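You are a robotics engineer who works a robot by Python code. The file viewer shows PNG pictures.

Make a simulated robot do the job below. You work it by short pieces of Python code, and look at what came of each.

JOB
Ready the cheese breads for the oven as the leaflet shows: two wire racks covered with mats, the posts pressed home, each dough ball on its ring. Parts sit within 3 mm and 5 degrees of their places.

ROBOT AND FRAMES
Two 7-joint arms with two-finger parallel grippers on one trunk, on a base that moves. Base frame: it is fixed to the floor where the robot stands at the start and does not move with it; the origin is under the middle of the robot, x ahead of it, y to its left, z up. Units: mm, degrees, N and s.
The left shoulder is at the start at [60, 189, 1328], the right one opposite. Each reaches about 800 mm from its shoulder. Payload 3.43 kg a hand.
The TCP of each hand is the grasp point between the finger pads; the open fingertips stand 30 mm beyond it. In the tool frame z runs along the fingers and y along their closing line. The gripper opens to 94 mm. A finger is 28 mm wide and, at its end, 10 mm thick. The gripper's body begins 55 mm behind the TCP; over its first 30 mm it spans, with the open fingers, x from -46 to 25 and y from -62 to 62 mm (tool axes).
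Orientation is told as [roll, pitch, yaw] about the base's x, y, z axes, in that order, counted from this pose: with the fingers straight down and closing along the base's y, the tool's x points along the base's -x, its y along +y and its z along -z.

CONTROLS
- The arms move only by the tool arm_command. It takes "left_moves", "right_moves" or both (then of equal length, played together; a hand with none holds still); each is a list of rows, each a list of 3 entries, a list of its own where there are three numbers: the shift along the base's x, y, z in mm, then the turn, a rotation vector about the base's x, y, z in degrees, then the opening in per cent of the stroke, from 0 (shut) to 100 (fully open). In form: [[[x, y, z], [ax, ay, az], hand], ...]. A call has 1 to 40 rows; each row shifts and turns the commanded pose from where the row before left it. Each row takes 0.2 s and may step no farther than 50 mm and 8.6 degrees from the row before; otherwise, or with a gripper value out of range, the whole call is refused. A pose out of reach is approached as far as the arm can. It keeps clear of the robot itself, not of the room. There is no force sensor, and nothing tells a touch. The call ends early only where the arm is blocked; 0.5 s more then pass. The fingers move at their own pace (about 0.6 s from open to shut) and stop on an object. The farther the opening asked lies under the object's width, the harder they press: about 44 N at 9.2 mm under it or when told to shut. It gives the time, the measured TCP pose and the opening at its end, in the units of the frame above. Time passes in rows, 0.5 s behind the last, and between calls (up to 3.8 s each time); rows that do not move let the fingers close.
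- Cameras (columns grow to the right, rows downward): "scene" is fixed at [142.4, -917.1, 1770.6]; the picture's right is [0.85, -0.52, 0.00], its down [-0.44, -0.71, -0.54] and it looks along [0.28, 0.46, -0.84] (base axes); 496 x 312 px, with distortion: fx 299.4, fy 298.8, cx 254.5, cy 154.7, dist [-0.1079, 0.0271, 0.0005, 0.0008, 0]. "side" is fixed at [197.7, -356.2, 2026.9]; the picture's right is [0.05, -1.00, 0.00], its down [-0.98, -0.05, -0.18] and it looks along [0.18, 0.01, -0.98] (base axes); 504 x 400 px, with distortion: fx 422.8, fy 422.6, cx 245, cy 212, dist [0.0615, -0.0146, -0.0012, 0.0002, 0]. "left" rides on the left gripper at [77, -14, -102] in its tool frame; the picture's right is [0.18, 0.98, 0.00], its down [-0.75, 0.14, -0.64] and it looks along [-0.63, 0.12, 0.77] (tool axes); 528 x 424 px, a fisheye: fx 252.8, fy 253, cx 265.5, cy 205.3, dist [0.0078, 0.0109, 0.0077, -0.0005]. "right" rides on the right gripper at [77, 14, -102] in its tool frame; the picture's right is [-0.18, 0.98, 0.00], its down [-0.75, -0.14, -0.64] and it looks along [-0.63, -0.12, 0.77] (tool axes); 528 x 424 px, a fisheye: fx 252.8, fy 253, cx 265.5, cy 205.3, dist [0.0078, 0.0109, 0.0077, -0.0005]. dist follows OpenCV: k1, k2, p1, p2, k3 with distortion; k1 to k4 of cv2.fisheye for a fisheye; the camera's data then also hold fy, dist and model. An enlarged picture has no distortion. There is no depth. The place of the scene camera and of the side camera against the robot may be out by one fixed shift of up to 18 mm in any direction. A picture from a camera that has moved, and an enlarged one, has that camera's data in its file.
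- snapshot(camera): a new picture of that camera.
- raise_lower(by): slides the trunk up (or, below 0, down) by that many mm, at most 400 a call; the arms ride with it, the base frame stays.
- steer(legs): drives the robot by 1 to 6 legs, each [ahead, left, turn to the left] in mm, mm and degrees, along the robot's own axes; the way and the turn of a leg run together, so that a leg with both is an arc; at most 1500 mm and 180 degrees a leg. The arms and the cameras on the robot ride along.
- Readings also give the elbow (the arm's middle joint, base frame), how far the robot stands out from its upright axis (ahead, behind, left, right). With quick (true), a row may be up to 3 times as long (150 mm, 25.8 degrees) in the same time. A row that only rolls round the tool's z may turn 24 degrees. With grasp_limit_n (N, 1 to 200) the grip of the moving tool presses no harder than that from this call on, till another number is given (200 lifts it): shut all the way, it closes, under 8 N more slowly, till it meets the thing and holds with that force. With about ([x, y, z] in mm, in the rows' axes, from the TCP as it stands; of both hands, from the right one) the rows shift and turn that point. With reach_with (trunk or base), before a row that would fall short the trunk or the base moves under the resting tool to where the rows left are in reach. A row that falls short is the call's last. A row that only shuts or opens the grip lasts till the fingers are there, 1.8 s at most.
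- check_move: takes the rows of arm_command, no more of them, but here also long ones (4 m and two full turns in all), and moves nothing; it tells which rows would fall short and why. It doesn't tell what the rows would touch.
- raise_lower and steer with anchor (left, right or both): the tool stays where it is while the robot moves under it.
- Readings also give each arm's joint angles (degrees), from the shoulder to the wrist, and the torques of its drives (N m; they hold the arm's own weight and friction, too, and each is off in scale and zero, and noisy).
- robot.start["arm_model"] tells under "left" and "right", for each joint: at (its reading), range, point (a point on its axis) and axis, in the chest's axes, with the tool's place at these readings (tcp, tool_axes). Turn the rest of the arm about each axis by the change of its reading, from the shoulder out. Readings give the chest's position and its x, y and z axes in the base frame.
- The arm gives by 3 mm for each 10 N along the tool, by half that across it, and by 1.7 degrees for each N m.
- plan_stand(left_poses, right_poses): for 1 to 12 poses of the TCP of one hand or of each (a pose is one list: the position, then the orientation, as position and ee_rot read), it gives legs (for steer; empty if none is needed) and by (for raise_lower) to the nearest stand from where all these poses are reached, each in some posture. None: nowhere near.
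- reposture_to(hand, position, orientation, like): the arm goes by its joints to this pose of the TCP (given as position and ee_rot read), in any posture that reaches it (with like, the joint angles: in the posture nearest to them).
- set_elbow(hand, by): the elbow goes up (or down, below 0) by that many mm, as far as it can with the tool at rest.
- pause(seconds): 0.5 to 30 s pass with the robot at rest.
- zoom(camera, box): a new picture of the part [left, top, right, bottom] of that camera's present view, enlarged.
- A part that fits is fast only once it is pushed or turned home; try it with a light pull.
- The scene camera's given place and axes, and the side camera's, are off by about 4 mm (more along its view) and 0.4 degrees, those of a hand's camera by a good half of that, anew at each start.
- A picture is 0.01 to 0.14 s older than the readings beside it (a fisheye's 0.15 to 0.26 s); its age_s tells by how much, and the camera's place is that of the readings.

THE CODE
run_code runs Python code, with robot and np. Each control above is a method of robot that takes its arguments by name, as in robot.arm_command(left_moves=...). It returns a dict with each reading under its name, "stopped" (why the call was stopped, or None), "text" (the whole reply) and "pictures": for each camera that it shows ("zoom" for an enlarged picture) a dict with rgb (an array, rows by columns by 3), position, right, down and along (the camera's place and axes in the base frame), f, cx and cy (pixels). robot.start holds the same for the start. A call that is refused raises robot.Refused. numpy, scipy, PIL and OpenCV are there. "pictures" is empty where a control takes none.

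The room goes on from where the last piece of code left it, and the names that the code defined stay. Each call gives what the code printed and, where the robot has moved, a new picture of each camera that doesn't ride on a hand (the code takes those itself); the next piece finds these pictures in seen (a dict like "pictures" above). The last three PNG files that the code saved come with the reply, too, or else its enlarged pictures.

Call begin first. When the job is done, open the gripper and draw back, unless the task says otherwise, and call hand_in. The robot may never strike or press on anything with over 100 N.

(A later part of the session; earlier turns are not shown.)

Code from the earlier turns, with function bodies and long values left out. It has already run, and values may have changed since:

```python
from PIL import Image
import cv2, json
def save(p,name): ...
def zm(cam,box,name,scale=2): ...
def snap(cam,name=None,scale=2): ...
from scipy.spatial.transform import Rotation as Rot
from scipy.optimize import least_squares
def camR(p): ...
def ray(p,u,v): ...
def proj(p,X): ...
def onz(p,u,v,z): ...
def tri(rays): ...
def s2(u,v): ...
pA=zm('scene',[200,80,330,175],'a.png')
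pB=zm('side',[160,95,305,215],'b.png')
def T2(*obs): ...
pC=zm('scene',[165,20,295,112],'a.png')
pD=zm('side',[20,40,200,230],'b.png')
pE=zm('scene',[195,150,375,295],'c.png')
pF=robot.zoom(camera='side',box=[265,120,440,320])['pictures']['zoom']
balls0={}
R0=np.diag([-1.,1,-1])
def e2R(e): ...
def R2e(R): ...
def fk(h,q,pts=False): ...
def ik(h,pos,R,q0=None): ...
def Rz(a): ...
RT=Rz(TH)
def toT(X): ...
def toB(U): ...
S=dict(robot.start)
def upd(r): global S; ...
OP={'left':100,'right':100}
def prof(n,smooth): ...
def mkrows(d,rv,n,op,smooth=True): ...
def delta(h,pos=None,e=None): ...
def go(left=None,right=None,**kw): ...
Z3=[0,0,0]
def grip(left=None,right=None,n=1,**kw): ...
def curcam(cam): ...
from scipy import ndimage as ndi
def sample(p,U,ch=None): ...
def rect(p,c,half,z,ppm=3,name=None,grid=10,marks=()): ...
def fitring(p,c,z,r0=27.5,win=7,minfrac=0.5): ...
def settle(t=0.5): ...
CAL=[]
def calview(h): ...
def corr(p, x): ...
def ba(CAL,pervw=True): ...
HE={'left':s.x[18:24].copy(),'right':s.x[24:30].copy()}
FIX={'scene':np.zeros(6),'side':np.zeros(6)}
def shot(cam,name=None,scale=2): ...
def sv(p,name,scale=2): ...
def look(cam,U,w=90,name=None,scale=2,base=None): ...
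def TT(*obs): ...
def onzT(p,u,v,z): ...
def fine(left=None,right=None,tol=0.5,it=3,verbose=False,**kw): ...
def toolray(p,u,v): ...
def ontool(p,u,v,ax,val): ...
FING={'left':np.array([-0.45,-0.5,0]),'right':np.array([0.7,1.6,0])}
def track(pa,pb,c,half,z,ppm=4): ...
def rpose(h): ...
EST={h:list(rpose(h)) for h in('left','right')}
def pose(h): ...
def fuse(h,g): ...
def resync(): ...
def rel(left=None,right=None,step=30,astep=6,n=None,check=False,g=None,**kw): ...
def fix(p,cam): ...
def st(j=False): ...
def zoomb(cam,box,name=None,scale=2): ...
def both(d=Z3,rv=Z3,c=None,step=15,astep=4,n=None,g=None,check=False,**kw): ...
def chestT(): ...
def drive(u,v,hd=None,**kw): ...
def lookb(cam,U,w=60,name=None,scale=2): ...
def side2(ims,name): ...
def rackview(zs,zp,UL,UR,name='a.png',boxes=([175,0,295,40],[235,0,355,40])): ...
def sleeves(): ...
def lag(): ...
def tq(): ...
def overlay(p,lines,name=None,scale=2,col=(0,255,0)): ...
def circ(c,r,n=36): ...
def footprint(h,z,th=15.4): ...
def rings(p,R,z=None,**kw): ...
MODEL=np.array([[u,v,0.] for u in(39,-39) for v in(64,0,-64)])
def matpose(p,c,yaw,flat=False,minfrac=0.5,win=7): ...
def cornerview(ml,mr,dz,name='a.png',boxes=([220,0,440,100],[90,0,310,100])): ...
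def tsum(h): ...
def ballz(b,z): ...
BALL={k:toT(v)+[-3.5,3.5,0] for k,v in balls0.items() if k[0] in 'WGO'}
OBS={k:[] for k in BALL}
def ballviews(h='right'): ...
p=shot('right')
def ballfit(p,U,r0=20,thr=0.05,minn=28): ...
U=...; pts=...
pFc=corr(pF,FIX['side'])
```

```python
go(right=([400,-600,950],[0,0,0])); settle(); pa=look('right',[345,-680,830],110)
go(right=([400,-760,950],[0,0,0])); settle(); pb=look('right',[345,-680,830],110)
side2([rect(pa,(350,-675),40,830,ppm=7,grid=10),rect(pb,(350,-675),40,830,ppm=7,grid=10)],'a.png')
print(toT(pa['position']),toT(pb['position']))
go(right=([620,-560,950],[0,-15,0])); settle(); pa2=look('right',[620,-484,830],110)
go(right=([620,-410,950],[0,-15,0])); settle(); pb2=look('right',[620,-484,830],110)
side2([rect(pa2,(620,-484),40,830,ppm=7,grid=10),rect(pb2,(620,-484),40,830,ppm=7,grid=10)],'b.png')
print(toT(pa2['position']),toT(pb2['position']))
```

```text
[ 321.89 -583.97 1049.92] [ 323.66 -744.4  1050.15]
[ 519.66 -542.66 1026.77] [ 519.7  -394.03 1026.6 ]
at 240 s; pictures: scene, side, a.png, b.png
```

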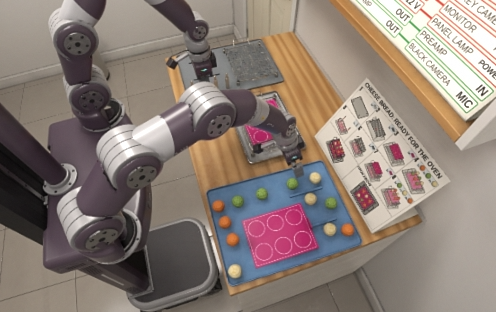

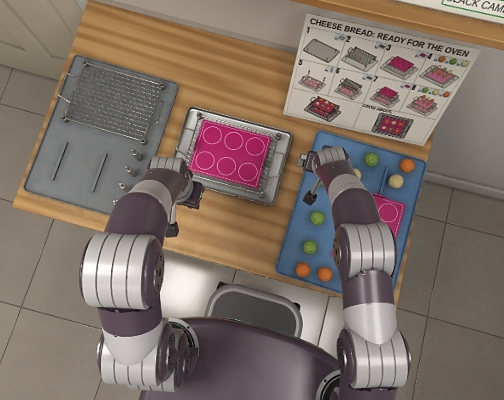

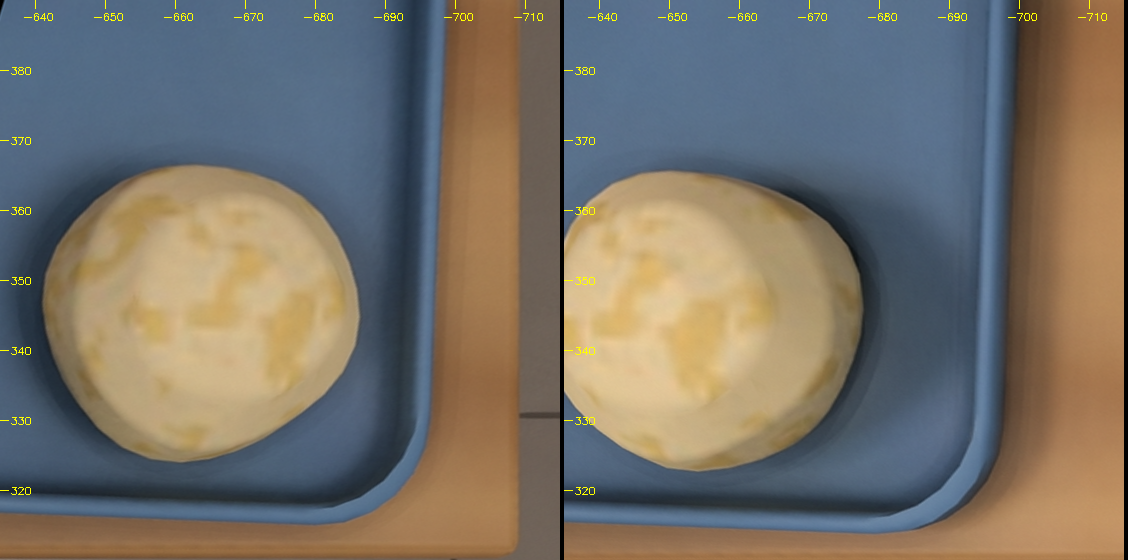

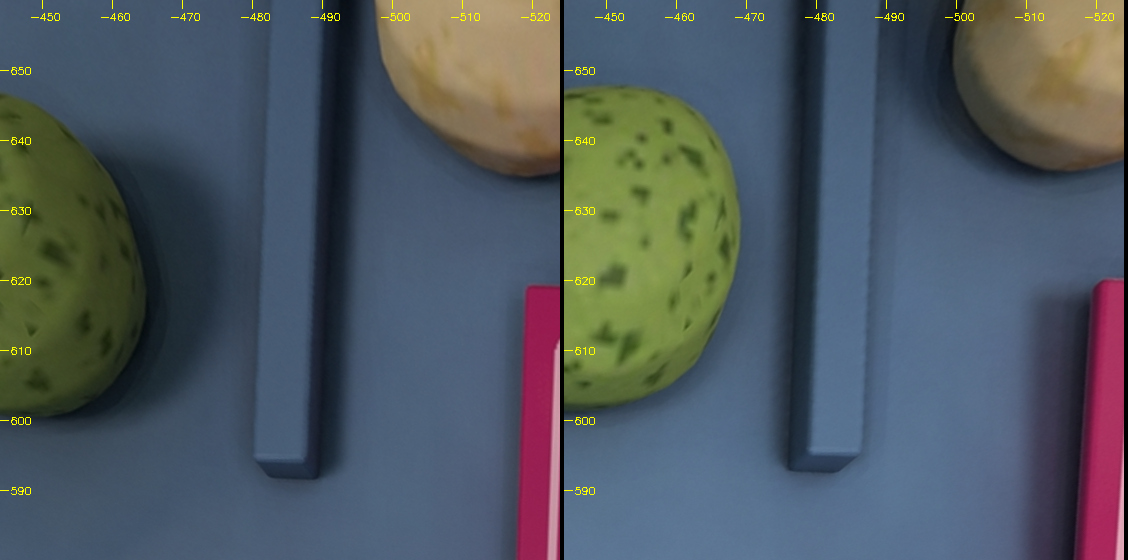

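```python
def oriR(pitch,spin): return Rot.from_euler('y',pitch,degrees=True).as_matrix()@Rz(spin)@R0
def fingerpts(P,R,op):
    o=op/2; L=[]
    for s in(1,-1):
        for x in np.linspace(-14,14,8):
            for z in (30,26,20,12,5):
                for y in(o,o+5,o+10): L.append([x,s*y,z])
            for z in(5,-5,-20): L.append([x,s*(o+15.4),z])
    return P+np.array(L)@R.T
def segd(P,a,b):
    a=np.array(a,float);b=np.array(b,float); t=np.clip((P[:,:2]-a)@(b-a)/((b-a)@(b-a)),0,1); return np.linalg.norm(P[:,:2]-a-t[:,None]*(b-a),axis=1)
WALLS=[((594,-483),(713,-487.5),4,830),((594,-602.5),(708,-607),4,830),((316,-693.5),(750,-708),2.5,830),((316.5,-690),(327,-400),2.5,830),((750,-708),(762,-400),2.5,830)]
MATW=[((618,-519),(612,-678.5),0.5,833),((612,-678.5),(405,-668),0.5,833),((405,-668),(411,-509),0.5,827),((411,-509),(618,-519),0.5,833),((613,-580),(612,-617),2,848),((410,-570),(409,-607),2,842)]
LEFT=set(BALL); MATTHERE=True
def clear(k,pitch,spin,zb=21,op=49):
    R=oriR(pitch,spin); P=fingerpts(BALL[k]-R@np.array([0,0,zb]),R,op); c=[('floor',P[:,2].min()-823)]
    for i,(a,b,w,zt) in enumerate(WALLS+(MATW if MATTHERE else [])):
        dh=np.clip(segd(P,a,b)-w,0,None); dz=np.clip(P[:,2]-zt,0,None); c.append(('wall%d'%i,np.hypot(dh,dz).min()))
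    for j in LEFT:
        if j!=k: c.append((j,np.linalg.norm(P-BALL[j],axis=1).min()-21))
    m=min(c[1:],key=lambda x:x[1]); return round(c[0][1],1),m[0],round(m[1],1)
for k in BALL:
    print(k,BALL[k],[(sp,)+clear(k,-13 if BALL[k][0]>400 else -6,sp,22)[1:] for sp in(0,30,-30,60,-60,90)], clear(k,-13,0,22)[0],clear(k,-13,90,22)[0])
```

```text
W1 [ 703.71 -450.19  838.3 ] [(0, 'wall0', np.float64(0.0)), (30, 'wall0', np.float64(1.2)), (-30, 'wall0', np.float64(0.0)), (60, 'wall0', np.float64(11.1)), (-60, 'wall0', np.float64(2.8)), (90, 'wall0', np.float64(17.7))] 4.4 -0.3
G1 [ 618.66 -444.93  838.3 ] [(0, 'wall0', np.float64(0.0)), (30, 'wall0', np.float64(1.7)), (-30, 'wall0', np.float64(0.0)), (60, 'wall0', np.float64(8.6)), (-60, 'wall0', np.float64(4.8)), (90, 'wall0', np.float64(20.1))] 4.4 -0.3
W2 [ 653.74 -518.34  838.3 ] [(0, 'wall0', np.float64(0.0)), (30, 'wall0', np.float64(0.0)), (-30, 'wall0', np.float64(1.0)), (60, 'wall0', np.float64(0.5)), (-60, 'wall5', np.float64(0.0)), (90, 'wall5', np.float64(1.2))] 4.4 -0.3
G2 [ 712.87 -555.94  838.3 ] [(0, 'wall1', np.float64(12.3)), (30, 'W2', np.float64(6.7)), (-30, 'wall1', np.float64(10.3)), (60, 'W2', np.float64(8.1)), (-60, 'wall4', np.float64(9.3)), (90, 'W2', np.float64(8.7))] 4.4 -0.3
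W3 [ 667.9  -637.15  838.3 ] [(0, 'wall1', np.float64(0.0)), (30, 'wall1', np.float64(0.0)), (-30, 'wall1', np.float64(0.5)), (60, 'wall1', np.float64(0.0)), (-60, 'wall1', np.float64(4.6)), (90, 'O1', np.float64(-1.6))] 4.4 -0.3
O1 [ 721.16 -658.65  838.3 ] [(0, 'wall2', np.float64(11.0)), (30, 'W3', np.float64(0.3)), (-30, 'wall4', np.float64(6.6)), (60, 'W3', np.float64(-4.4)), (-60, 'wall4', np.float64(6.5)), (90, 'W3', np.float64(-6.0))] 4.4 -0.3
G3 [ 505.53 -447.28  838.3 ] [(0, 'wall8', np.float64(30.6)), (30, 'wall8', np.float64(29.2)), (-30, 'wall8', np.float64(28.7)), (60, 'G4', np.float64(22.2)), (-60, 'G4', np.float64(22.2)), (90, 'G4', np.float64(23.1))] 4.4 -0.3
G4 [ 419.38 -447.19  838.3 ] [(0, 'wall8', np.float64(26.8)), (30, 'O2', np.float64(18.0)), (-30, 'O3', np.float64(18.7)), (60, 'O2', np.float64(1.6)), (-60, 'O2', np.float64(4.7)), (90, 'O2', np.float64(3.1))] 4.4 -0.3
O2 [ 353.88 -442.46  838.3 ] [(0, 'O3', np.float64(5.6)), (30, 'wall3', np.float64(0.0)), (-30, 'wall3', np.float64(0.0)), (60, 'wall3', np.float64(0.0)), (-60, 'wall3', np.float64(0.0)), (90, 'wall3', np.float64(0.0))] 4.4 -0.3
O3 [ 358.4  -503.37  838.3 ] [(0, 'O2', np.float64(5.5)), (30, 'O2', np.float64(3.1)), (-30, 'wall3', np.float64(4.8)), (60, 'wall3', np.float64(0.0)), (-60, 'wall3', np.float64(0.0)), (90, 'wall3', np.float64(0.0))] 4.4 -0.3
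O4 [ 364.98 -565.37  838.3 ] [(0, 'O3', np.float64(6.5)), (30, 'O3', np.float64(4.2)), (-30, 'O3', np.float64(6.7)), (60, 'wall3', np.float64(5.0)), (-60, 'wall3', np.float64(5.4)), (90, 'wall3', np.float64(7.1))] 4.4 -0.3
W4 [ 342.97 -659.33  838.3 ] [(0, 'wall2', np.float64(0.0)), (30, 'wall3', np.float64(0.0)), (-30, 'wall2', np.float64(0.0)), (60, 'wall3', np.float64(0.0)), (-60, 'wall3', np.float64(0.0)), (90, 'wall3', np.float64(0.0))] 4.4 -0.3
at 240 s; pictures: none, as the robot has not moved
```

```python
go(right=([480,-450,960],[0,-25,0])); go(right=([470,-455,915],[0,-35,0])); settle(); st()
pa=look('right',BALL['G2'],36); pb=look('right',BALL['W1'],36)
def ballov(p,U):
    o=toT(p['position']); d=(U-o); d[2]=0; d/=np.linalg.norm(d); e=np.cross(d,[0,0,1])
    return [circ(U,20),circ(U+[0,0,-15.5],12.6),[U+20*(np.cos(a)*e+np.sin(a)*np.array([0,0,1])) for a in np.linspace(0,6.283,40)]]
side2([overlay(pa,ballov(pa,BALL['G2']),scale=1.3),overlay(pb,ballov(pb,BALL['W1']),scale=1.3)],'a.png'); print(toT(pa['position']))
```

```text
left est [ 421.11 -116.04 1081.7 ] [ 0.02 -0.08 -0.19] read [ 421.58 -114.98 1081.9 ] [ 0.  -0.1 -0.2] open 16.3 
right est [ 470.85 -455.3   914.5 ] [ -0.1  -35.     0.05] read [ 472.01 -455.64  914.1 ] [ -0.2 -35.    0.1] open 94.2 
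t 244.4 chest [  42.66 -369.83 1226.3 ]
[ 350.13 -437.86  952.05]
at 244 s; pictures: scene, side, a.png
```

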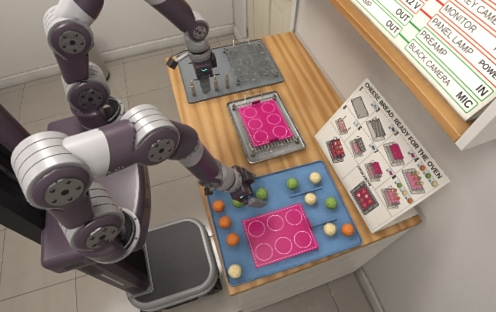

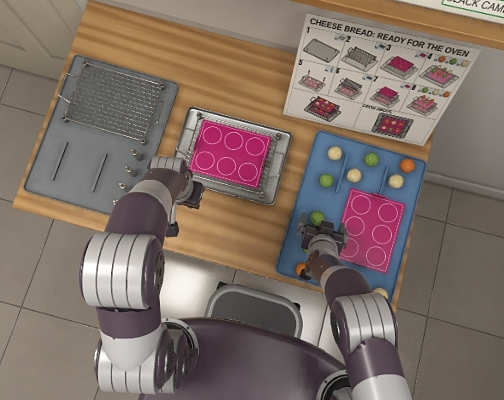

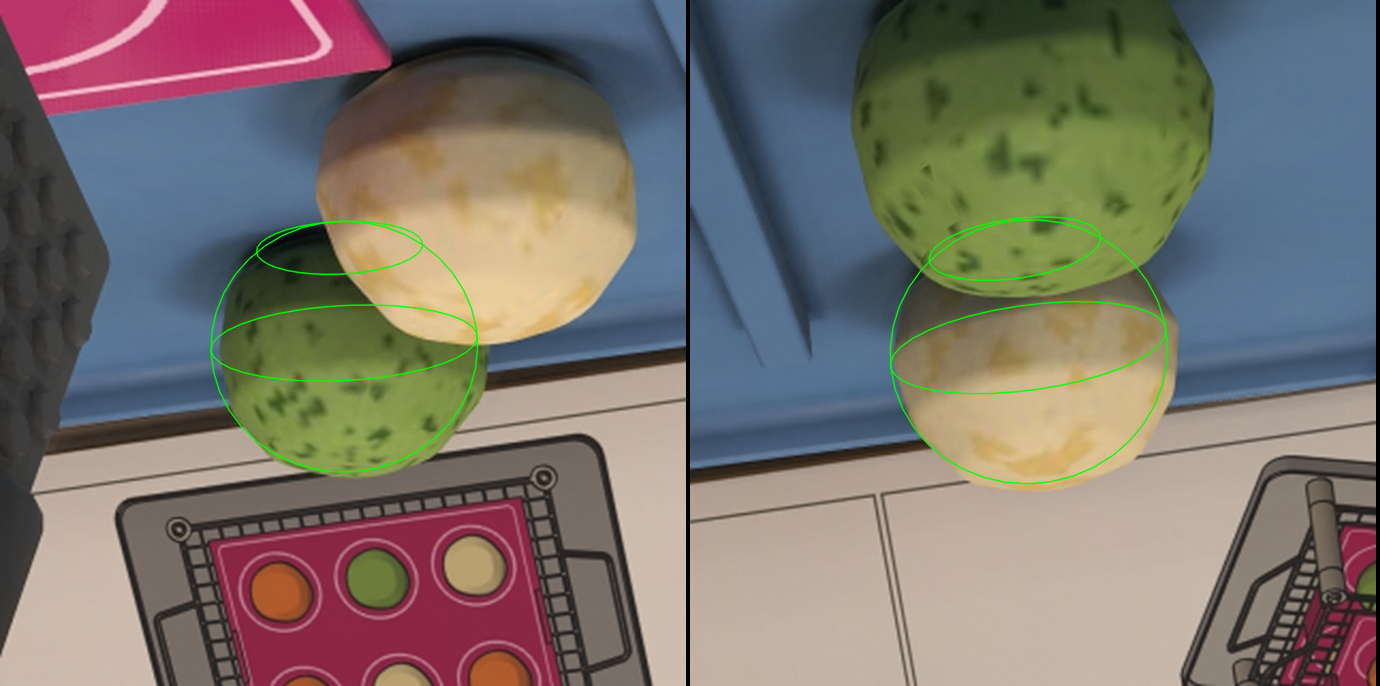

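```python
H='right'
def mv(P,R,h=None,**kw):
    h=h or H; return go(**{h:(P,R)},**kw)
def setop(o,n=2,h=None,**kw):
    h=h or H; return grip(**{h:o},n=n,**kw)
def pct(mm): return (mm+1.0)/0.95
HELD={}
def balltool(p,zb):
    P,R=pose(H); b=ballfit(p,P+R@(FING[H]+[0,0,zb]),minn=14)
    if b is None: return None,None
    o=R.T@(toT(b['o'])-P); d=R.T@toT(b['d']); return o+d*(zb-o[2])/d[2],b
def pick(k,pitch,spin=0,zb=22,op=50,show=True):
    R=oriR(pitch,spin); U=BALL[k]; off=R@(FING[H]+[0,0,zb]); zt=R[:,2]
    print(k,'clearance',clear(k,pitch,spin,zb,op))
    OP[H]=100
    P=pose(H)[0]
    if P[2]<940: mv([P[0],P[1],950],None)
    mv(U-off+[0,0,95],R); mv(U-off+[0,0,48],R,step=15); settle()
    p=shot(H); b=ballfit(p,U)
    if b is None or b['n']<40: print('ball not found'); sv(p,'a.png'); return False
    U2=ballz(b,838.3); print('seen at',U2,'was',U,b['n'],round(b['res'],2))
    if np.linalg.norm(U2-U)>5: print('too far off'); sv(p,'a.png'); return False
    U=BALL[k]=U2
    setop(pct(op),n=2)
    mv(U-off+[0,0,12],R,step=12); t0=tsum(H)
    mv(U-off,R,step=4); settle(); print('down: dT',round(tsum(H)-t0,1),'lag',lag()[H],'open',S[H+'_opening'])
    setop(0,n=3,grasp_limit_n=6); settle(); print('opening',S[H+'_opening'])
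    if not 33<S[H+'_opening']<43: print('bad grasp'); shot(H,'a.png'); return False
    P,Rr=pose(H); zrel=(Rr.T@(U-P))[2]; HELD.update(k=k,R=R,zb=zrel,dz=P[2]-838.3)
    mv(P+[0,0,15],None,step=5); settle(); p=shot(H)
    bt,b=balltool(p,zrel); print('in tool',bt,None if b is None else (b['n'],round(b['res'],2)),'opening',S[H+'_opening'])
    HELD['bt']=bt
    if show: look(H,pose(H)[0]+off,130,'a.png',scale=1.3)
    mv(P+[0,0,95],None,step=20); LEFT.discard(k)
    return True
go(right=([480,-450,960],[0,-15,0]))
pick('G3',-10)
```

```text
G3 clearance (np.float64(5.0), 'wall8', np.float64(30.1))
seen at [ 506.54 -446.58  838.3 ] was [ 505.53 -447.28  838.3 ] 72 0.45
down: dT -0.0 lag [ 0.3 -0.5 -0.6] open 50.5
opening 39.6
in tool [ 0.91 -0.76 21.73] (58, 0.58) opening 39.6
at 259 s; pictures: scene, side, a.png
```

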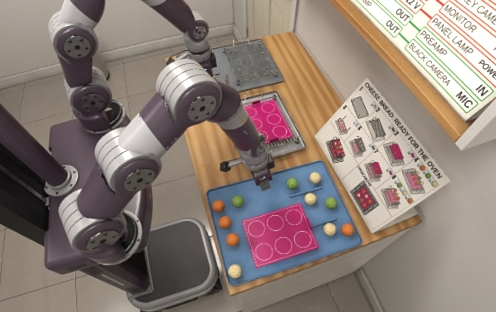

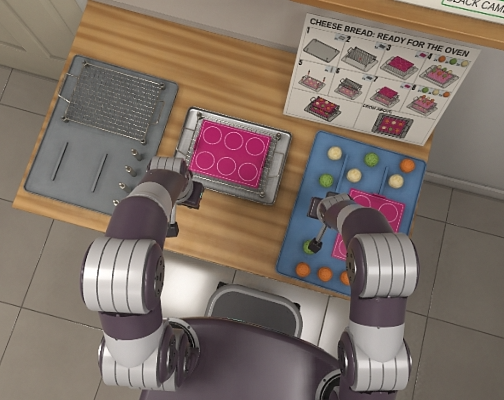

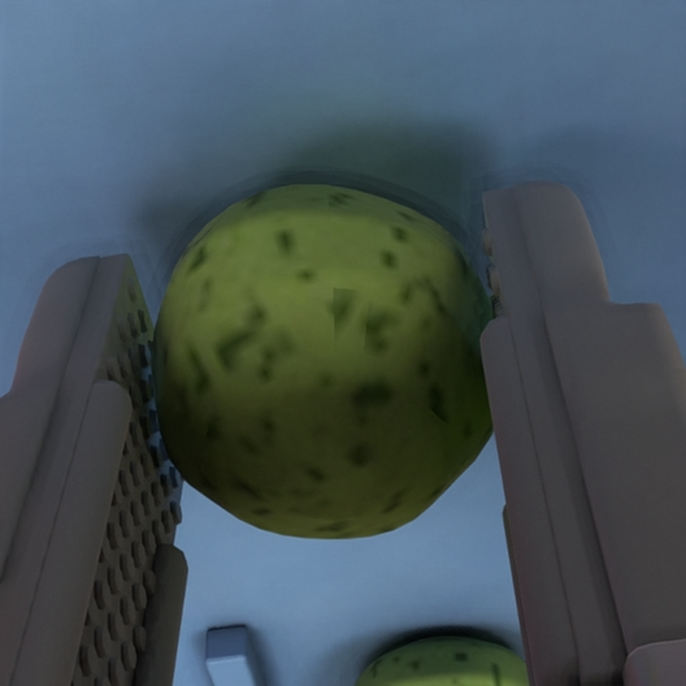

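```python
MAT=np.array([621.3,-159.4,845.7]); MYAW=0.0
HB=15.7  # ball centre above its foot
def ringpos(i,m=None): 
    m=np.r_[MAT,0,0,MYAW] if m is None else m
    return m[:3]+Rz(m[5])@MODEL[i]
def heldoff():
    bt=HELD['bt']; x=FING[H][0] if bt is None else bt[0]
    return np.array([x,FING[H][1],HELD['zb']])
def hover(i,R=None,vb=None):
    R=HELD['R'] if R is None else R; off=R@heldoff(); T=ringpos(i)+[0,0,HB]
    P=pose(H)[0]; zc=(T-off)[2]+85
    if P[2]<zc-5: mv([P[0],P[1],zc],None)
    vb=T[1]+170 if vb is None else vb
    # keep the hand over the table while the base moves
    if abs(chestT()[0][1]-vb)>25: drive(43,vb)
    mv(T-off+[0,0,85],R); mv(T-off+[0,0,38],R,step=12); settle()
    p=shot(H); m,idx=matpose(p,MAT,MYAW,minfrac=0.45)
    bt,b=balltool(p,HELD['zb'])
    print('mat',m,idx,'ball in tool',bt,'open',S[H+'_opening'])
    HELD.update(Rp=R,m=m,i=i); return p
p=hover(1); sv(p,'a.png')
```

```text
mat [ 622.41 -157.97  845.77   -0.13    0.01    0.1 ] [0, 1, 2, 3, 4, 5] ball in tool [ 0.52  0.57 21.73] open 39.6
at 267 s; pictures: scene, side, a.png
```

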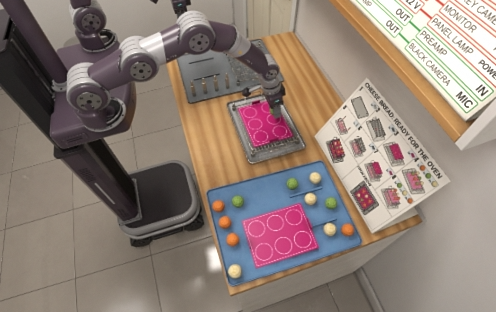

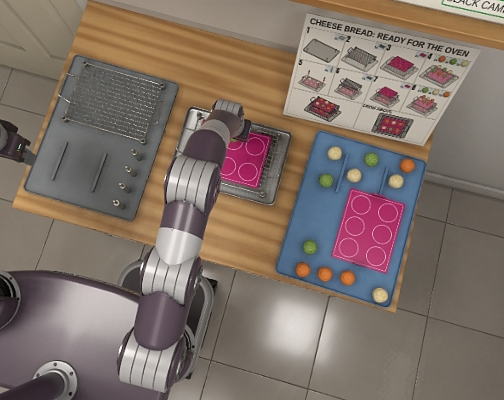

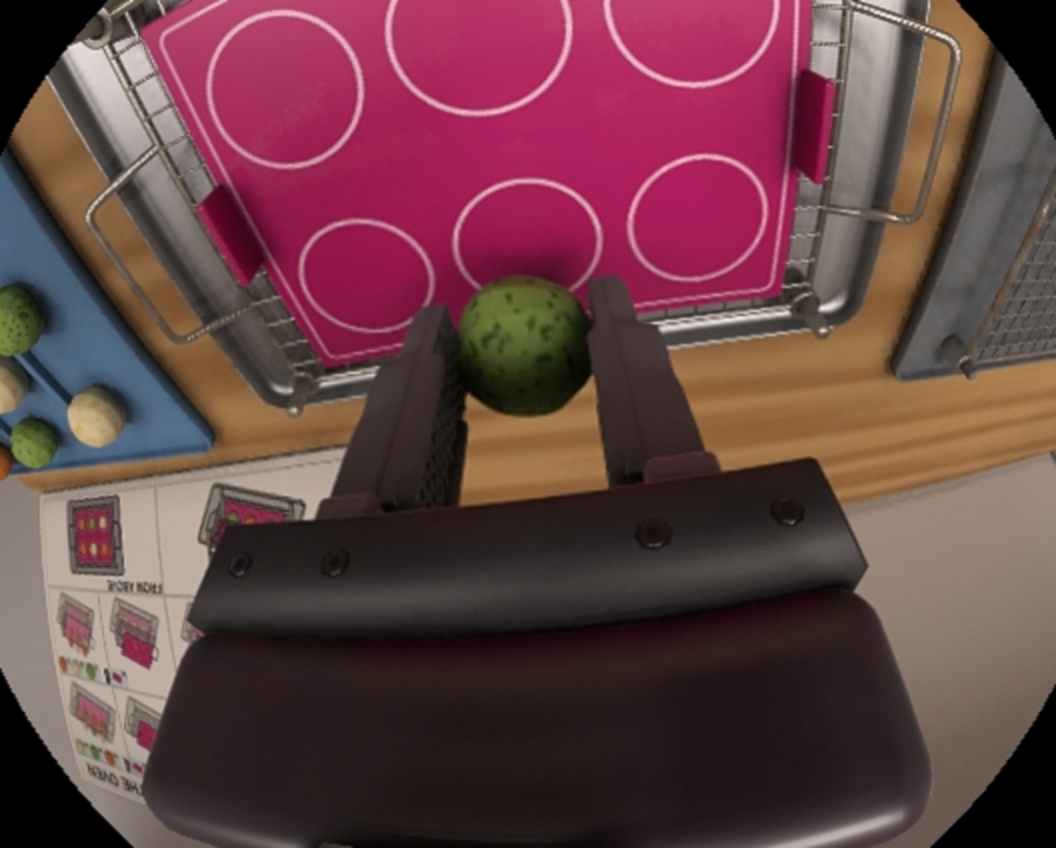

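```python
def lower():
    R=HELD['Rp']; off=R@heldoff(); i=HELD['i']; m=HELD['m']
    T=ringpos(i,m)+[0,0,HB]; mv(T-off+[0,0,9],R,step=8); settle()
    p=shot(H); m2,idx=matpose(p,m[:3],m[5],minfrac=0.4); print('mat',m2,idx)
    if m2 is not None and len(idx)>=2 and np.linalg.norm(m2[:3]-m[:3])<3.5: m=m2
    T=ringpos(i,m)+[0,0,HB]; HELD['m']=m
    mv(T-off+[0,0,3],R,step=3,g=0); return T
T=lower(); t0=tsum(H)
for j in range(5):
    rel(right=([0,0,-1],Z3),g=0); dT=tsum(H)-t0; print(2-j,round(dT,1),lag()[H])
    if dT>2: break
look(H,T,130,'a.png',scale=1.3)
```

```text
mat [ 621.91 -158.57  845.3    -0.07    0.03    0.16] [0, 1, 2, 3, 4, 5]
2 0.3 [ 0.7 -0.8 -0.7]
1 0.1 [0.1 0.3 0.6]
0 0.1 [ 0.6 -0.4 -0.3]
-1 1.5 [ 1.1 -1.2  1.4]
-2 3.9 [ 1.1 -1.2  2.4]
at 273 s; pictures: scene, side, a.png
```

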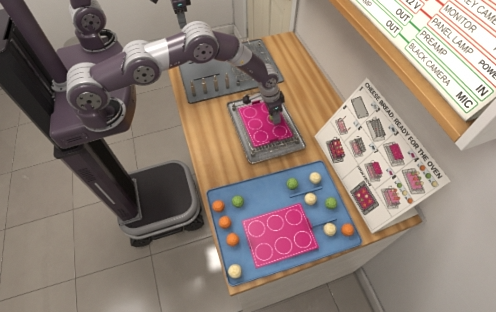

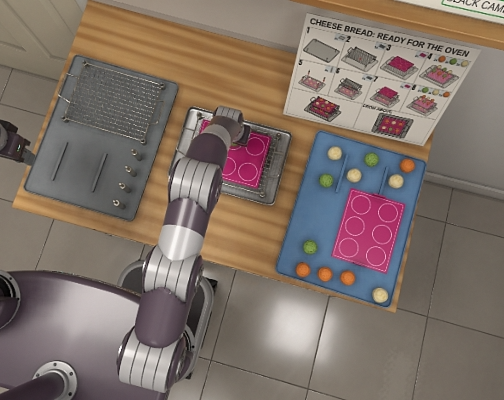

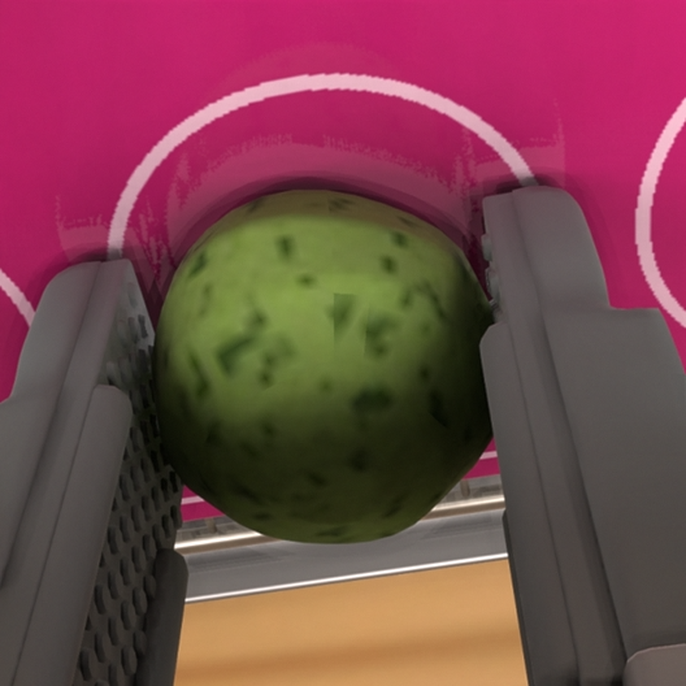

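```python
PLACED={}
def checkballs(ids,mat=None,name='a.png',show=True):
    mat=MAT if mat is None else mat
    settle(); p=shot(H); m,idx=matpose(p,mat,MYAW,minfrac=0.35,win=4.5); print('mat',m,idx)
    if m is None: m=np.r_[mat,0,0,MYAW]
    L=[]; res={}
    for i in ids:
        T=ringpos(i,m)+[0,0,HB]; b=ballfit(p,T,minn=20)
        if b is None: print(i,'not seen'); continue
        res[i]=(ballz(b,T[2])-T)[:2]; print('ring',i,'ball offset',res[i],b['n'],round(b['res'],2),round(b['r'],1))
    if show: rect(p,m[:2],(100,135),m[2]+HB,ppm=2.6,name=name,grid=0,marks=[(*ringpos(i,m)[:2],20) for i in ids])
    return res
def release():
    setop(pct(48),n=3); P=pose(H)[0]; mv(P+[0,0,45],None,step=8); OP[H]=100; mv(P+[0,0,85],None,step=15)
    PLACED[HELD['i']]=HELD['k']
rel(right=([0,0,1.5],Z3),g=0); release(); checkballs([1])
```

```text
mat [ 622.21 -157.87  846.41   -0.05   -0.18    0.07] [0, 1, 2, 3, 4, 5]
ring 1 ball offset [ 0.7  -1.75] 72 0.4 20.4
at 278 s; pictures: scene, side, a.png
```

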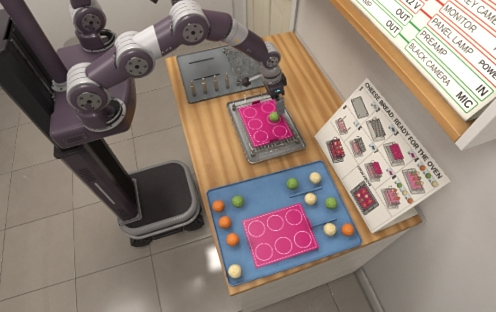

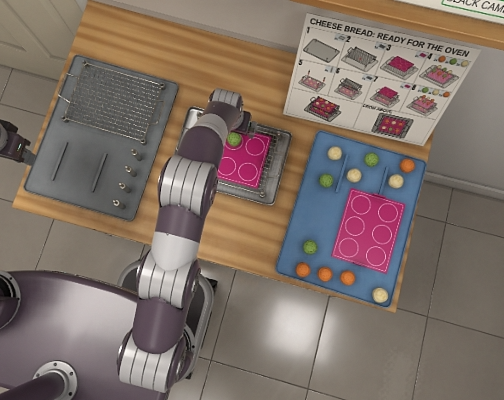

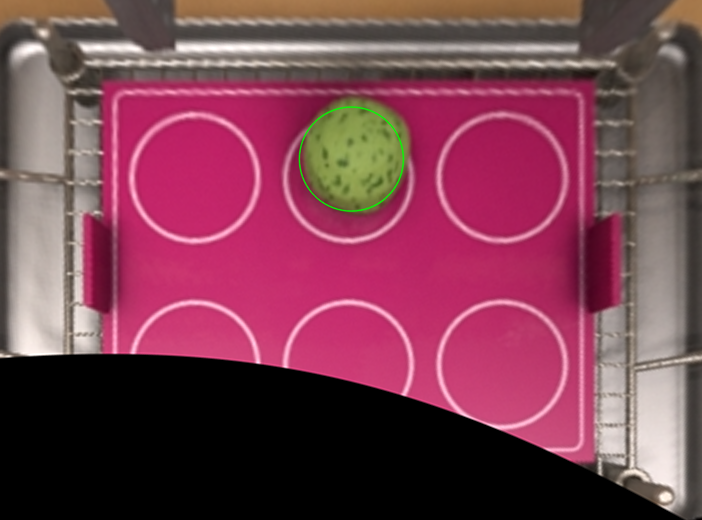

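```python
for P in ([670,-100,975],[670,-230,975],[660,-160,1040]):
    mv(P,oriR(-10,0)); checkballs([1],show=False)
```

```text
mat [ 622.38 -158.7   846.58   -0.09   -0.15   -0.04] [0, 1, 2, 3, 4, 5]
ring 1 ball offset [ 0.39 -1.59] 72 0.41 20.3
mat [ 620.65 -158.08  846.09   -0.28    0.16   -0.34] [0, 1, 2, 5]
ring 1 ball offset [ 0.29 -2.06] 72 0.32 20.3
mat [ 621.09 -157.94  844.93   -0.1    -0.15    0.04] [0, 1, 2, 3, 4, 5]
ring 1 ball offset [ 0.56 -1.77] 72 0.46 20.5
at 284 s; pictures: scene, side
```

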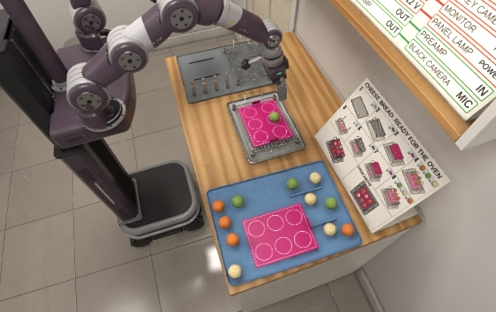

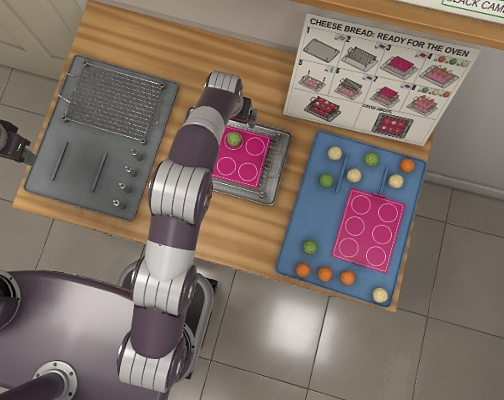

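```python
def heldfit(p,zb):
    P,R=pose(H); U=P+R@(FING[H]+[0,0,zb]); o=np.array(p['position']); 
    ey=toB(R[:,1])
    im=p['rgb'].astype(np.float32); F=(im[...,1]-im[...,2])/(im[...,1]+im[...,2]+8)
    d=toB(U)-o; D=np.linalg.norm(d); d/=D; al=np.arcsin(20.1/D)
    ang=np.radians(np.r_[np.arange(35,146,3),np.arange(215,326,3)])
    for it in range(2):
        e1=ey-d*(ey@d); e1/=np.linalg.norm(e1); e2=np.cross(d,e1)
        aa=np.linspace(0.6*al,1.4*al,129)
        dirs=(np.cos(aa)[None,:,None]*d+np.sin(aa)[None,:,None]*(np.cos(ang)[:,None,None]*e1+np.sin(ang)[:,None,None]*e2))
        uv=proj(p,(o+200*dirs).reshape(-1,3))
        f=ndi.map_coordinates(F,[uv[:,1],uv[:,0]],order=1,mode='constant',cval=np.nan).reshape(len(ang),-1); E=[]
        for i in range(len(ang)):
            g=f[i]; 
            if not np.median(g[:12])>0.05: continue
            k=[j for j in np.where(~(g>0.03))[0] if 10<j<len(g)-10 and np.all(g[j:j+8]<=0.03)]
            if not k: continue
            k=k[0]
            if not np.nanmin(g[k:k+14])<-0.07: continue
            inv=np.nanmedian(g[max(k-20,0):k-6]); outv=np.nanmin(g[k:k+14]); mid=(max(outv,-inv)+inv)/2; j=max(k-10,0)
            while j<len(g)-1 and g[j]>mid: j+=1
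            E.append(dirs[i,j])
        if len(E)<15: return None,len(E)
        E=np.array(E)
        def res(x):
            dd=d+x[0]*e1+x[1]*e2; dd/=np.linalg.norm(dd); return np.r_[(np.arccos(np.clip(E@dd,-1,1))-x[2])*D,3*(np.sin(x[2])*D-20.1)]
        s=least_squares(res,[0,0,al],loss='soft_l1',f_scale=0.5)
        d=d+s.x[0]*e1+s.x[1]*e2; d/=np.linalg.norm(d); al=s.x[2]
    ot=R.T@(toT(o)-P); dt=R.T@toT(d)
    return ot+dt*(zb-ot[2])/dt[2],len(E)
def regrasp(i,pitch=-10,zb=22):
    R=oriR(pitch,0); off=R@(FING[H]+[0,0,zb]); T=ringpos(i)+[0,0,HB]
    OP[H]=100; mv(T-off+[0,0,50],R,step=15); settle(); p=shot(H); m,idx=matpose(p,MAT,MYAW,minfrac=0.35,win=4.5)
    zc=m[2]+HB; U=ballz(ballfit(p,T),zc); print('ball',U,'ring',ringpos(i,m))
    setop(pct(49)); mv(U-off+[0,0,10],R,step=10); mv(U-off,R,step=4); setop(0,n=3,grasp_limit_n=6); settle(); print('opening',S[H+'_opening'])
    P,Rr=pose(H); HELD.update(k=PLACED.get(i),R=R,Rp=R,zb=(Rr.T@(U-P))[2],m=m,i=i,bt=None); mv(P+[0,0,9],None,step=3)
def heldmeas():
    P,R=pose(H); pz=look(H,P+R@(FING[H]+[0,0,HELD['zb']]),110); bt,n=heldfit(pz,HELD['zb']); return bt,n,pz
regrasp(1); settle()
bt,n,pz=heldmeas(); print(bt,n); P,R=pose(H)
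def sph(p,U,r=20.1):
    o=toT(p['position']); d=(U-o)/np.linalg.norm(U-o); e1=np.cross(d,[0,1,0.1]); e1/=np.linalg.norm(e1); e2=np.cross(d,e1)
    return [U+r*1.01*(np.cos(a)*e1+np.sin(a)*e2) for a in np.linspace(0,6.2832,50)]
overlay(pz,[sph(pz,P+R@bt)],'a.png',scale=1.6);
```

```text
ball [ 661.27 -159.99  862.49] ring [ 660.72 -158.2   846.79]
opening 40.0
[ 3.17  3.04 21.97] 37
at 295 s; pictures: scene, side, a.png
```

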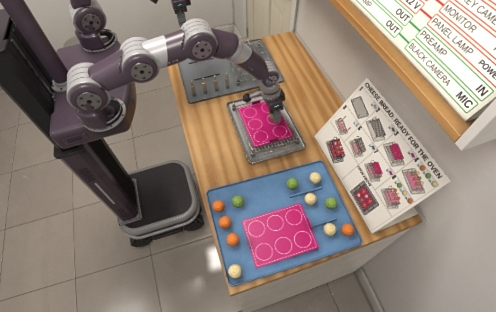

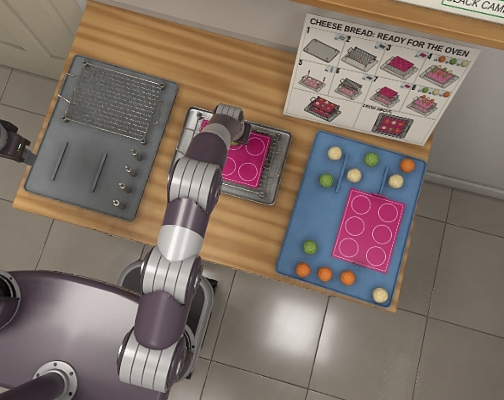

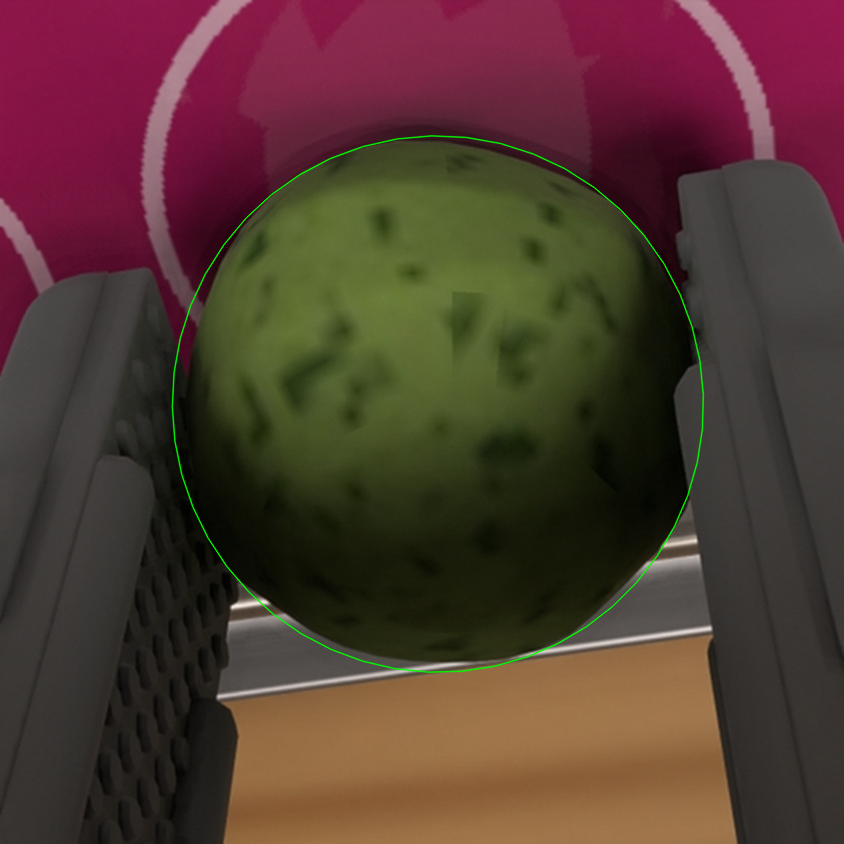

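```python
def heldfit(p,zb,init=None,dbg=None):
    P,R=pose(H); U=P+R@(np.r_[init[:2],zb] if init is not None else FING[H]+[0,0,zb]); o=np.array(p['position'])
    ey=toB(R[:,1]); im=p['rgb'].astype(np.float32)
    Fs=[np.log(im[...,c]+12) for c in range(3)]; Fs=[(Fs[0]-Fs[1])*2,(Fs[2]-Fs[1])*2,Fs[1]*0.7]
    Fs=[ndi.gaussian_filter(x,1.0) for x in Fs]
    d=toB(U)-o; D=np.linalg.norm(d); d/=D; al=np.arcsin(20.0/D)
    ang=np.radians(np.r_[np.arange(30,151,3),np.arange(210,331,3)])
    for it,w in enumerate([4.5,2.5,1.8]):
        e1=ey-d*(ey@d); e1/=np.linalg.norm(e1); e2=np.cross(d,e1)
        aa=al+np.arange(-w,w+.01,0.1)/D
        dirs=(np.cos(aa)[None,:,None]*d+np.sin(aa)[None,:,None]*(np.cos(ang)[:,None,None]*e1+np.sin(ang)[:,None,None]*e2))
        uv=proj(p,(o+200*dirs).reshape(-1,3))
        f=np.stack([ndi.map_coordinates(x,[uv[:,1],uv[:,0]],order=1,mode='nearest').reshape(len(ang),-1) for x in Fs],-1)
        g=np.zeros(f.shape[:2]); df=f[:,4:]-f[:,:-4]
        g[:,2:-2]=np.linalg.norm(df,axis=-1)*(df[...,1]>0)*(f[:,:-4,1]<-0.12)
        j=g.argmax(1); ok=g.max(1)>0.2; E=dirs[np.arange(len(ang)),j][ok]
        if len(E)<25: return None,len(E)
        def res(x):
            dd=d+x[0]*e1+x[1]*e2; dd/=np.linalg.norm(dd); return np.r_[(np.arccos(np.clip(E@dd,-1,1))-x[2])*D,1*(np.sin(x[2])*D-20.0)]
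        s=least_squares(res,[0,0,al],loss='soft_l1',f_scale=0.4)
        d=d+s.x[0]*e1+s.x[1]*e2; d/=np.linalg.norm(d); al=s.x[2]
    ot=R.T@(toT(o)-P); dt=R.T@toT(d); bt=ot+dt*(zb-ot[2])/dt[2]
    if dbg:
        im=overlay(p,[sph(p,P+R@bt,np.sin(al)*D)],scale=1.3)
        for u,v in (proj(p,o+200*E)+.5)*1.3-.5: cv2.circle(im,(int(u),int(v)),1,(255,255,0),-1)
        Image.fromarray(im).save(dbg)
    return bt,(len(E),round(np.sin(al)*D,1),round(float(np.median(abs(s.fun))),2))
print(heldfit(pz,HELD['zb'],dbg='a.png'))
k=1.6
print([ontool(pz,(u+.5)/k*2-.5,(v+.5)/k*2-.5,2,30) for u,v in[(148,270),(679,178)]])
```

```text
(array([ 3.31,  3.24, 21.97]), (82, np.float64(19.9), 0.2))
[array([ 14.62, -17.61,  30.  ]), array([14.73, 23.5 , 30.  ])]
at 295 s; pictures: a.png
```

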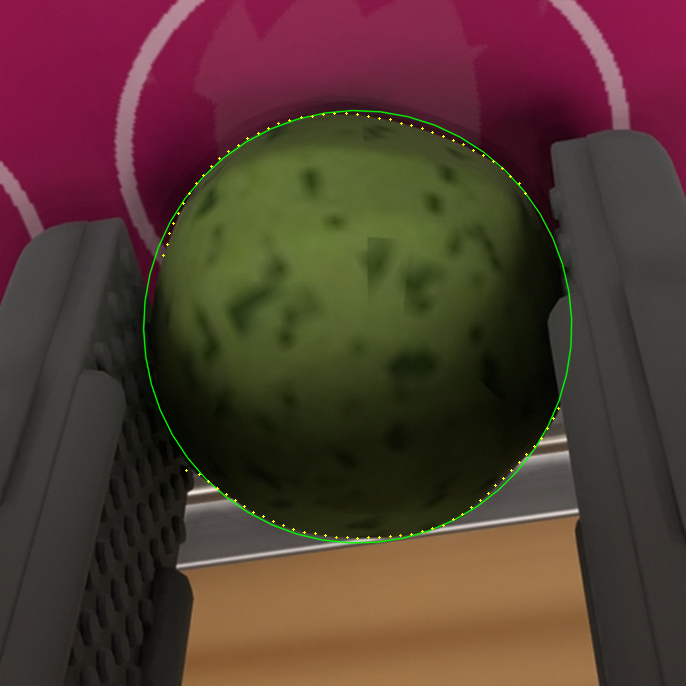

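```python
def relmeas(dbg=None):
    settle(); P,R=pose(H); p=shot(H); m0=HELD['m']
    m,idx=matpose(p,m0[:3],m0[5],minfrac=0.35,win=4.5)
    if m is None or np.linalg.norm(m[:3]-m0[:3])>4: print('mat fit doubtful',m,idx); m=m0
    pz=look(H,P+R@(FING[H]+[0,0,HELD['zb']]),110,base=p); bt,q=heldfit(pz,HELD['zb'],dbg=dbg)
    if bt is None: print('ball fit failed',q); return None
    HELD['bt']=bt; HELD['m']=m
    e=ringpos(HELD['i'],m)+[0,0,HB]-(P+R@bt); print('  to go',e,'ball in tool',bt,q,idx); return e
def seat(dbg=None):
    e=relmeas(); 
    if e is None: return False
    if e[2]<-12:
        rel(**{H:(e+[0,0,8],Z3)},step=8,g=0); e=relmeas()
    rel(**{H:(e+[0,0,2.5],Z3)},step=3,g=0)
    for it in range(3):
        e=relmeas()
        if np.linalg.norm(e[:2])<0.6: break
        rel(**{H:([e[0],e[1],0],Z3)},g=0)
    t0=tsum(H); dz=float(np.clip(e[2],-4,-1))
    rel(**{H:([0,0,dz],Z3)},g=0,n=3)
    for j in range(3):
        dT=tsum(H)-t0
        if dT>1.0: break
        rel(**{H:([0,0,-0.8],Z3)},g=0)
    e=relmeas(dbg); print('  touch dT',round(tsum(H)-t0,1),'extra steps',j); return e
e=seat(); release(); checkballs([1])
```

```text
to go [  0.88   1.92 -11.21] ball in tool [ 3.33  3.24 21.97] (82, np.float64(19.9), 0.2) [0, 1, 2, 3, 4, 5]
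  to go [-0.44  0.6  -2.39] ball in tool [ 1.97  1.07 21.97] (82, np.float64(19.9), 0.2) [0, 1, 2, 3, 4, 5]
  to go [-0.63  0.37 -1.15] ball in tool [ 2.48  0.5  21.97] (82, np.float64(20.2), 0.2) [0, 1, 2, 3, 4, 5]
  to go [-0.69  0.37 -1.04] ball in tool [ 2.41  0.49 21.97] (82, np.float64(20.2), 0.2) [0, 1, 2, 3, 4, 5]
  to go [ 2.21 -0.81 -1.49] ball in tool [ 2.43  0.12 21.97] (82, np.float64(20.0), 0.2) [0, 1, 2, 3, 4, 5]
  touch dT 2.3 extra steps 1
mat [ 623.94 -158.15  847.16   -0.14   -0.29   -0.12] [0, 1, 2, 3, 4, 5]
ring 1 ball offset [-0.79  0.32] 72 0.41 20.5
at 307 s; pictures: scene, side, a.png
```

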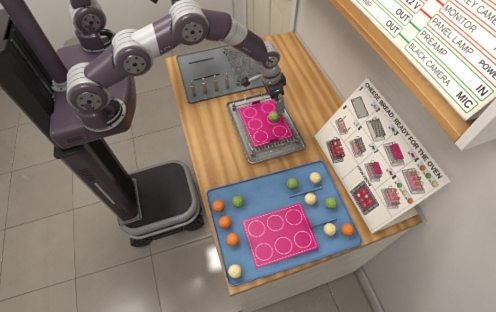

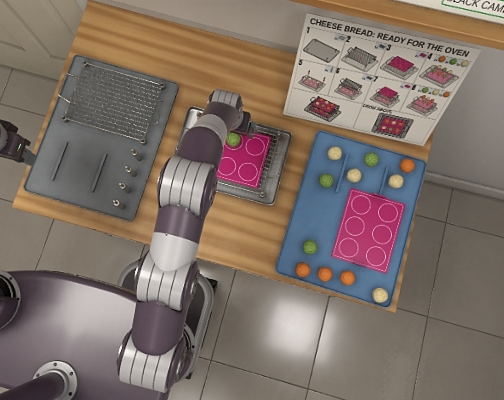

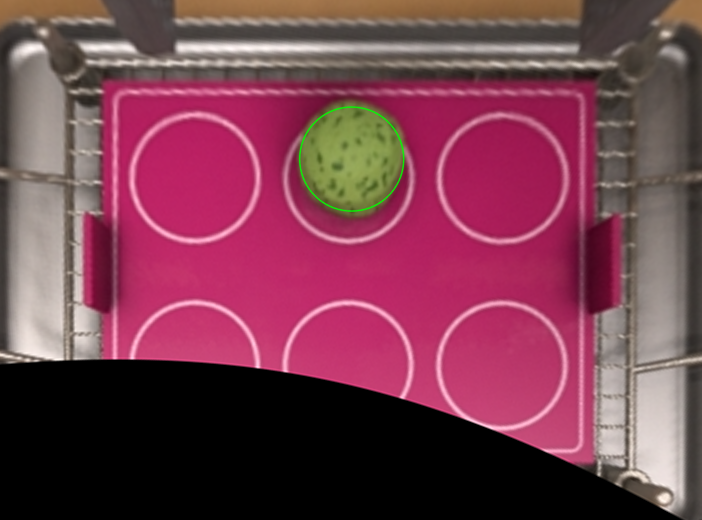

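```python
def camintool(p,h,pos,rot):
    R=e2R(rot); return R.T@(np.array(p['position'])-np.array(pos)), Rot.from_matrix(R.T@camR(p).T).as_rotvec()*57.296
A={'left':[],'right':[]}
for p,obs in CAL:
    a,b=camintool(p,p['cam'],p['tcp'],p['rot']); A[p['cam']].append(np.r_[a,b])
for h in A: print(h,np.mean(A[h],0),np.std(A[h],0))
for j in range(4):
    rel(right=([0,0,2],Z3)); settle()
    r=robot.snapshot(camera='right'); p=r['pictures']['right']; print([k for k in r if 'position' in k],camintool(p,'right',S['right_position'],S['right_ee_rot']),S['right_position'],r.get('right_position'))
```

```text
left [  76.86  -15.18 -102.46  -33.29  -27.62   75.93] [0.9  0.61 1.   0.06 0.08 0.09]
right [  75.5    15.04 -101.85  -29.02  -34.89   96.06] [0.81 0.78 0.73 0.1  0.08 0.07]
[] (array([  75.06,   16.04, -101.55]), array([-29.04, -35.01,  95.97])) [606.9, -298.6, 969.8] None
[] (array([  76.17,   16.55, -100.63]), array([-29.01, -34.92,  96.14])) [608.0, -298.0, 972.4] None
[] (array([  75.32,   16.21, -100.88]), array([-28.95, -34.92,  96.03])) [607.4, -297.0, 973.8] None
[] (array([  76.39,   15.02, -102.19]), array([-28.86, -34.91,  96.01])) [608.4, -296.8, 976.1] None
at 312 s; pictures: scene, side
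```

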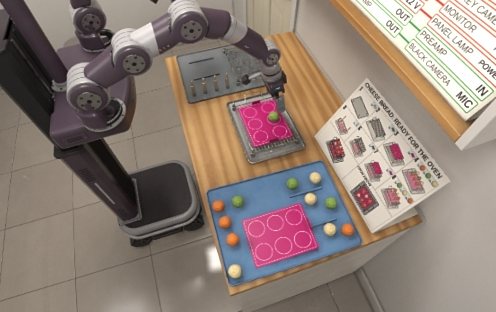

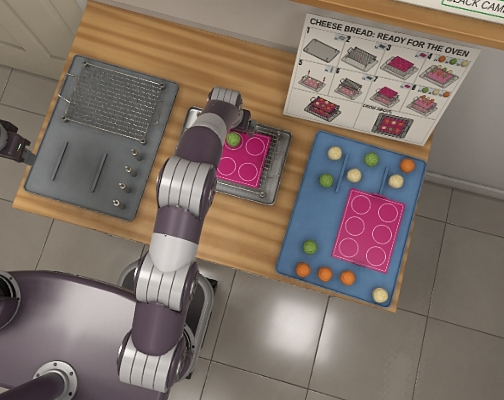

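```python
MOUNT0={};MOUNT={}
for h in A:
    a=np.mean(A[h],0); t=a[:3]; Rm=Rot.from_rotvec(np.radians(a[3:])).as_matrix(); MOUNT0[h]=(t,Rm)
    MOUNT[h]=(t+Rm@HE[h][:3],Rm@Rot.from_rotvec(np.radians(HE[h][3:])).as_matrix()); print(h,MOUNT[h][0])
LASTF={}
def fix(p,cam):
    p['cam']=cam; raw=dict(p)
    if cam in HE:
        t0_,R0_=MOUNT0[cam]; Ri=RT.T@camR(p).T@R0_.T; Pi=toT(p['position'])-Ri@t0_
        key=tuple(np.round(p['position'],1))
        if LASTF.get(cam)!=S['t'] and not NOFUSE[0]:
            LASTF[cam]=S['t']; d=Pi-EST[cam][0]
            if np.linalg.norm(d)<3.5:
                EST[cam][0]=EST[cam][0]+0.3*d
                EST[cam][1]=Rot.from_rotvec(0.4*Rot.from_matrix(Ri@EST[cam][1].T).as_rotvec()).as_matrix()@EST[cam][1]
            else: print('  picture pose differs',d)
        pe,Re=pose(cam); t,Rm=MOUNT[cam]; q=dict(p); Rc=RT@Re@Rm
        q['position']=toB(pe+Re@t); q['right'],q['down'],q['along']=Rc[:,0],Rc[:,1],Rc[:,2]
        q['tcp']=toB(pe); q['rot']=R2e(RT@Re); q['implied']=Pi
    else: q=corr(p,FIX[cam])
    q['raw']=raw
    return q
NOFUSE=[False]
grip(left=32,right=32,n=3); settle()
pl=zoomb('left',[200,120,330,250]); pr=zoomb('right',[198,120,328,250])
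side2([overlay(pl,[],scale=1.5),overlay(pr,[],scale=1.5)],'a.png'); print(S['left_opening'],S['right_opening'])
```

```text
left [  76.    -13.57 -100.28]
right [  75.91   16.35 -100.09]
30.2 30.6
at 317 s; pictures: scene, side, a.png
```

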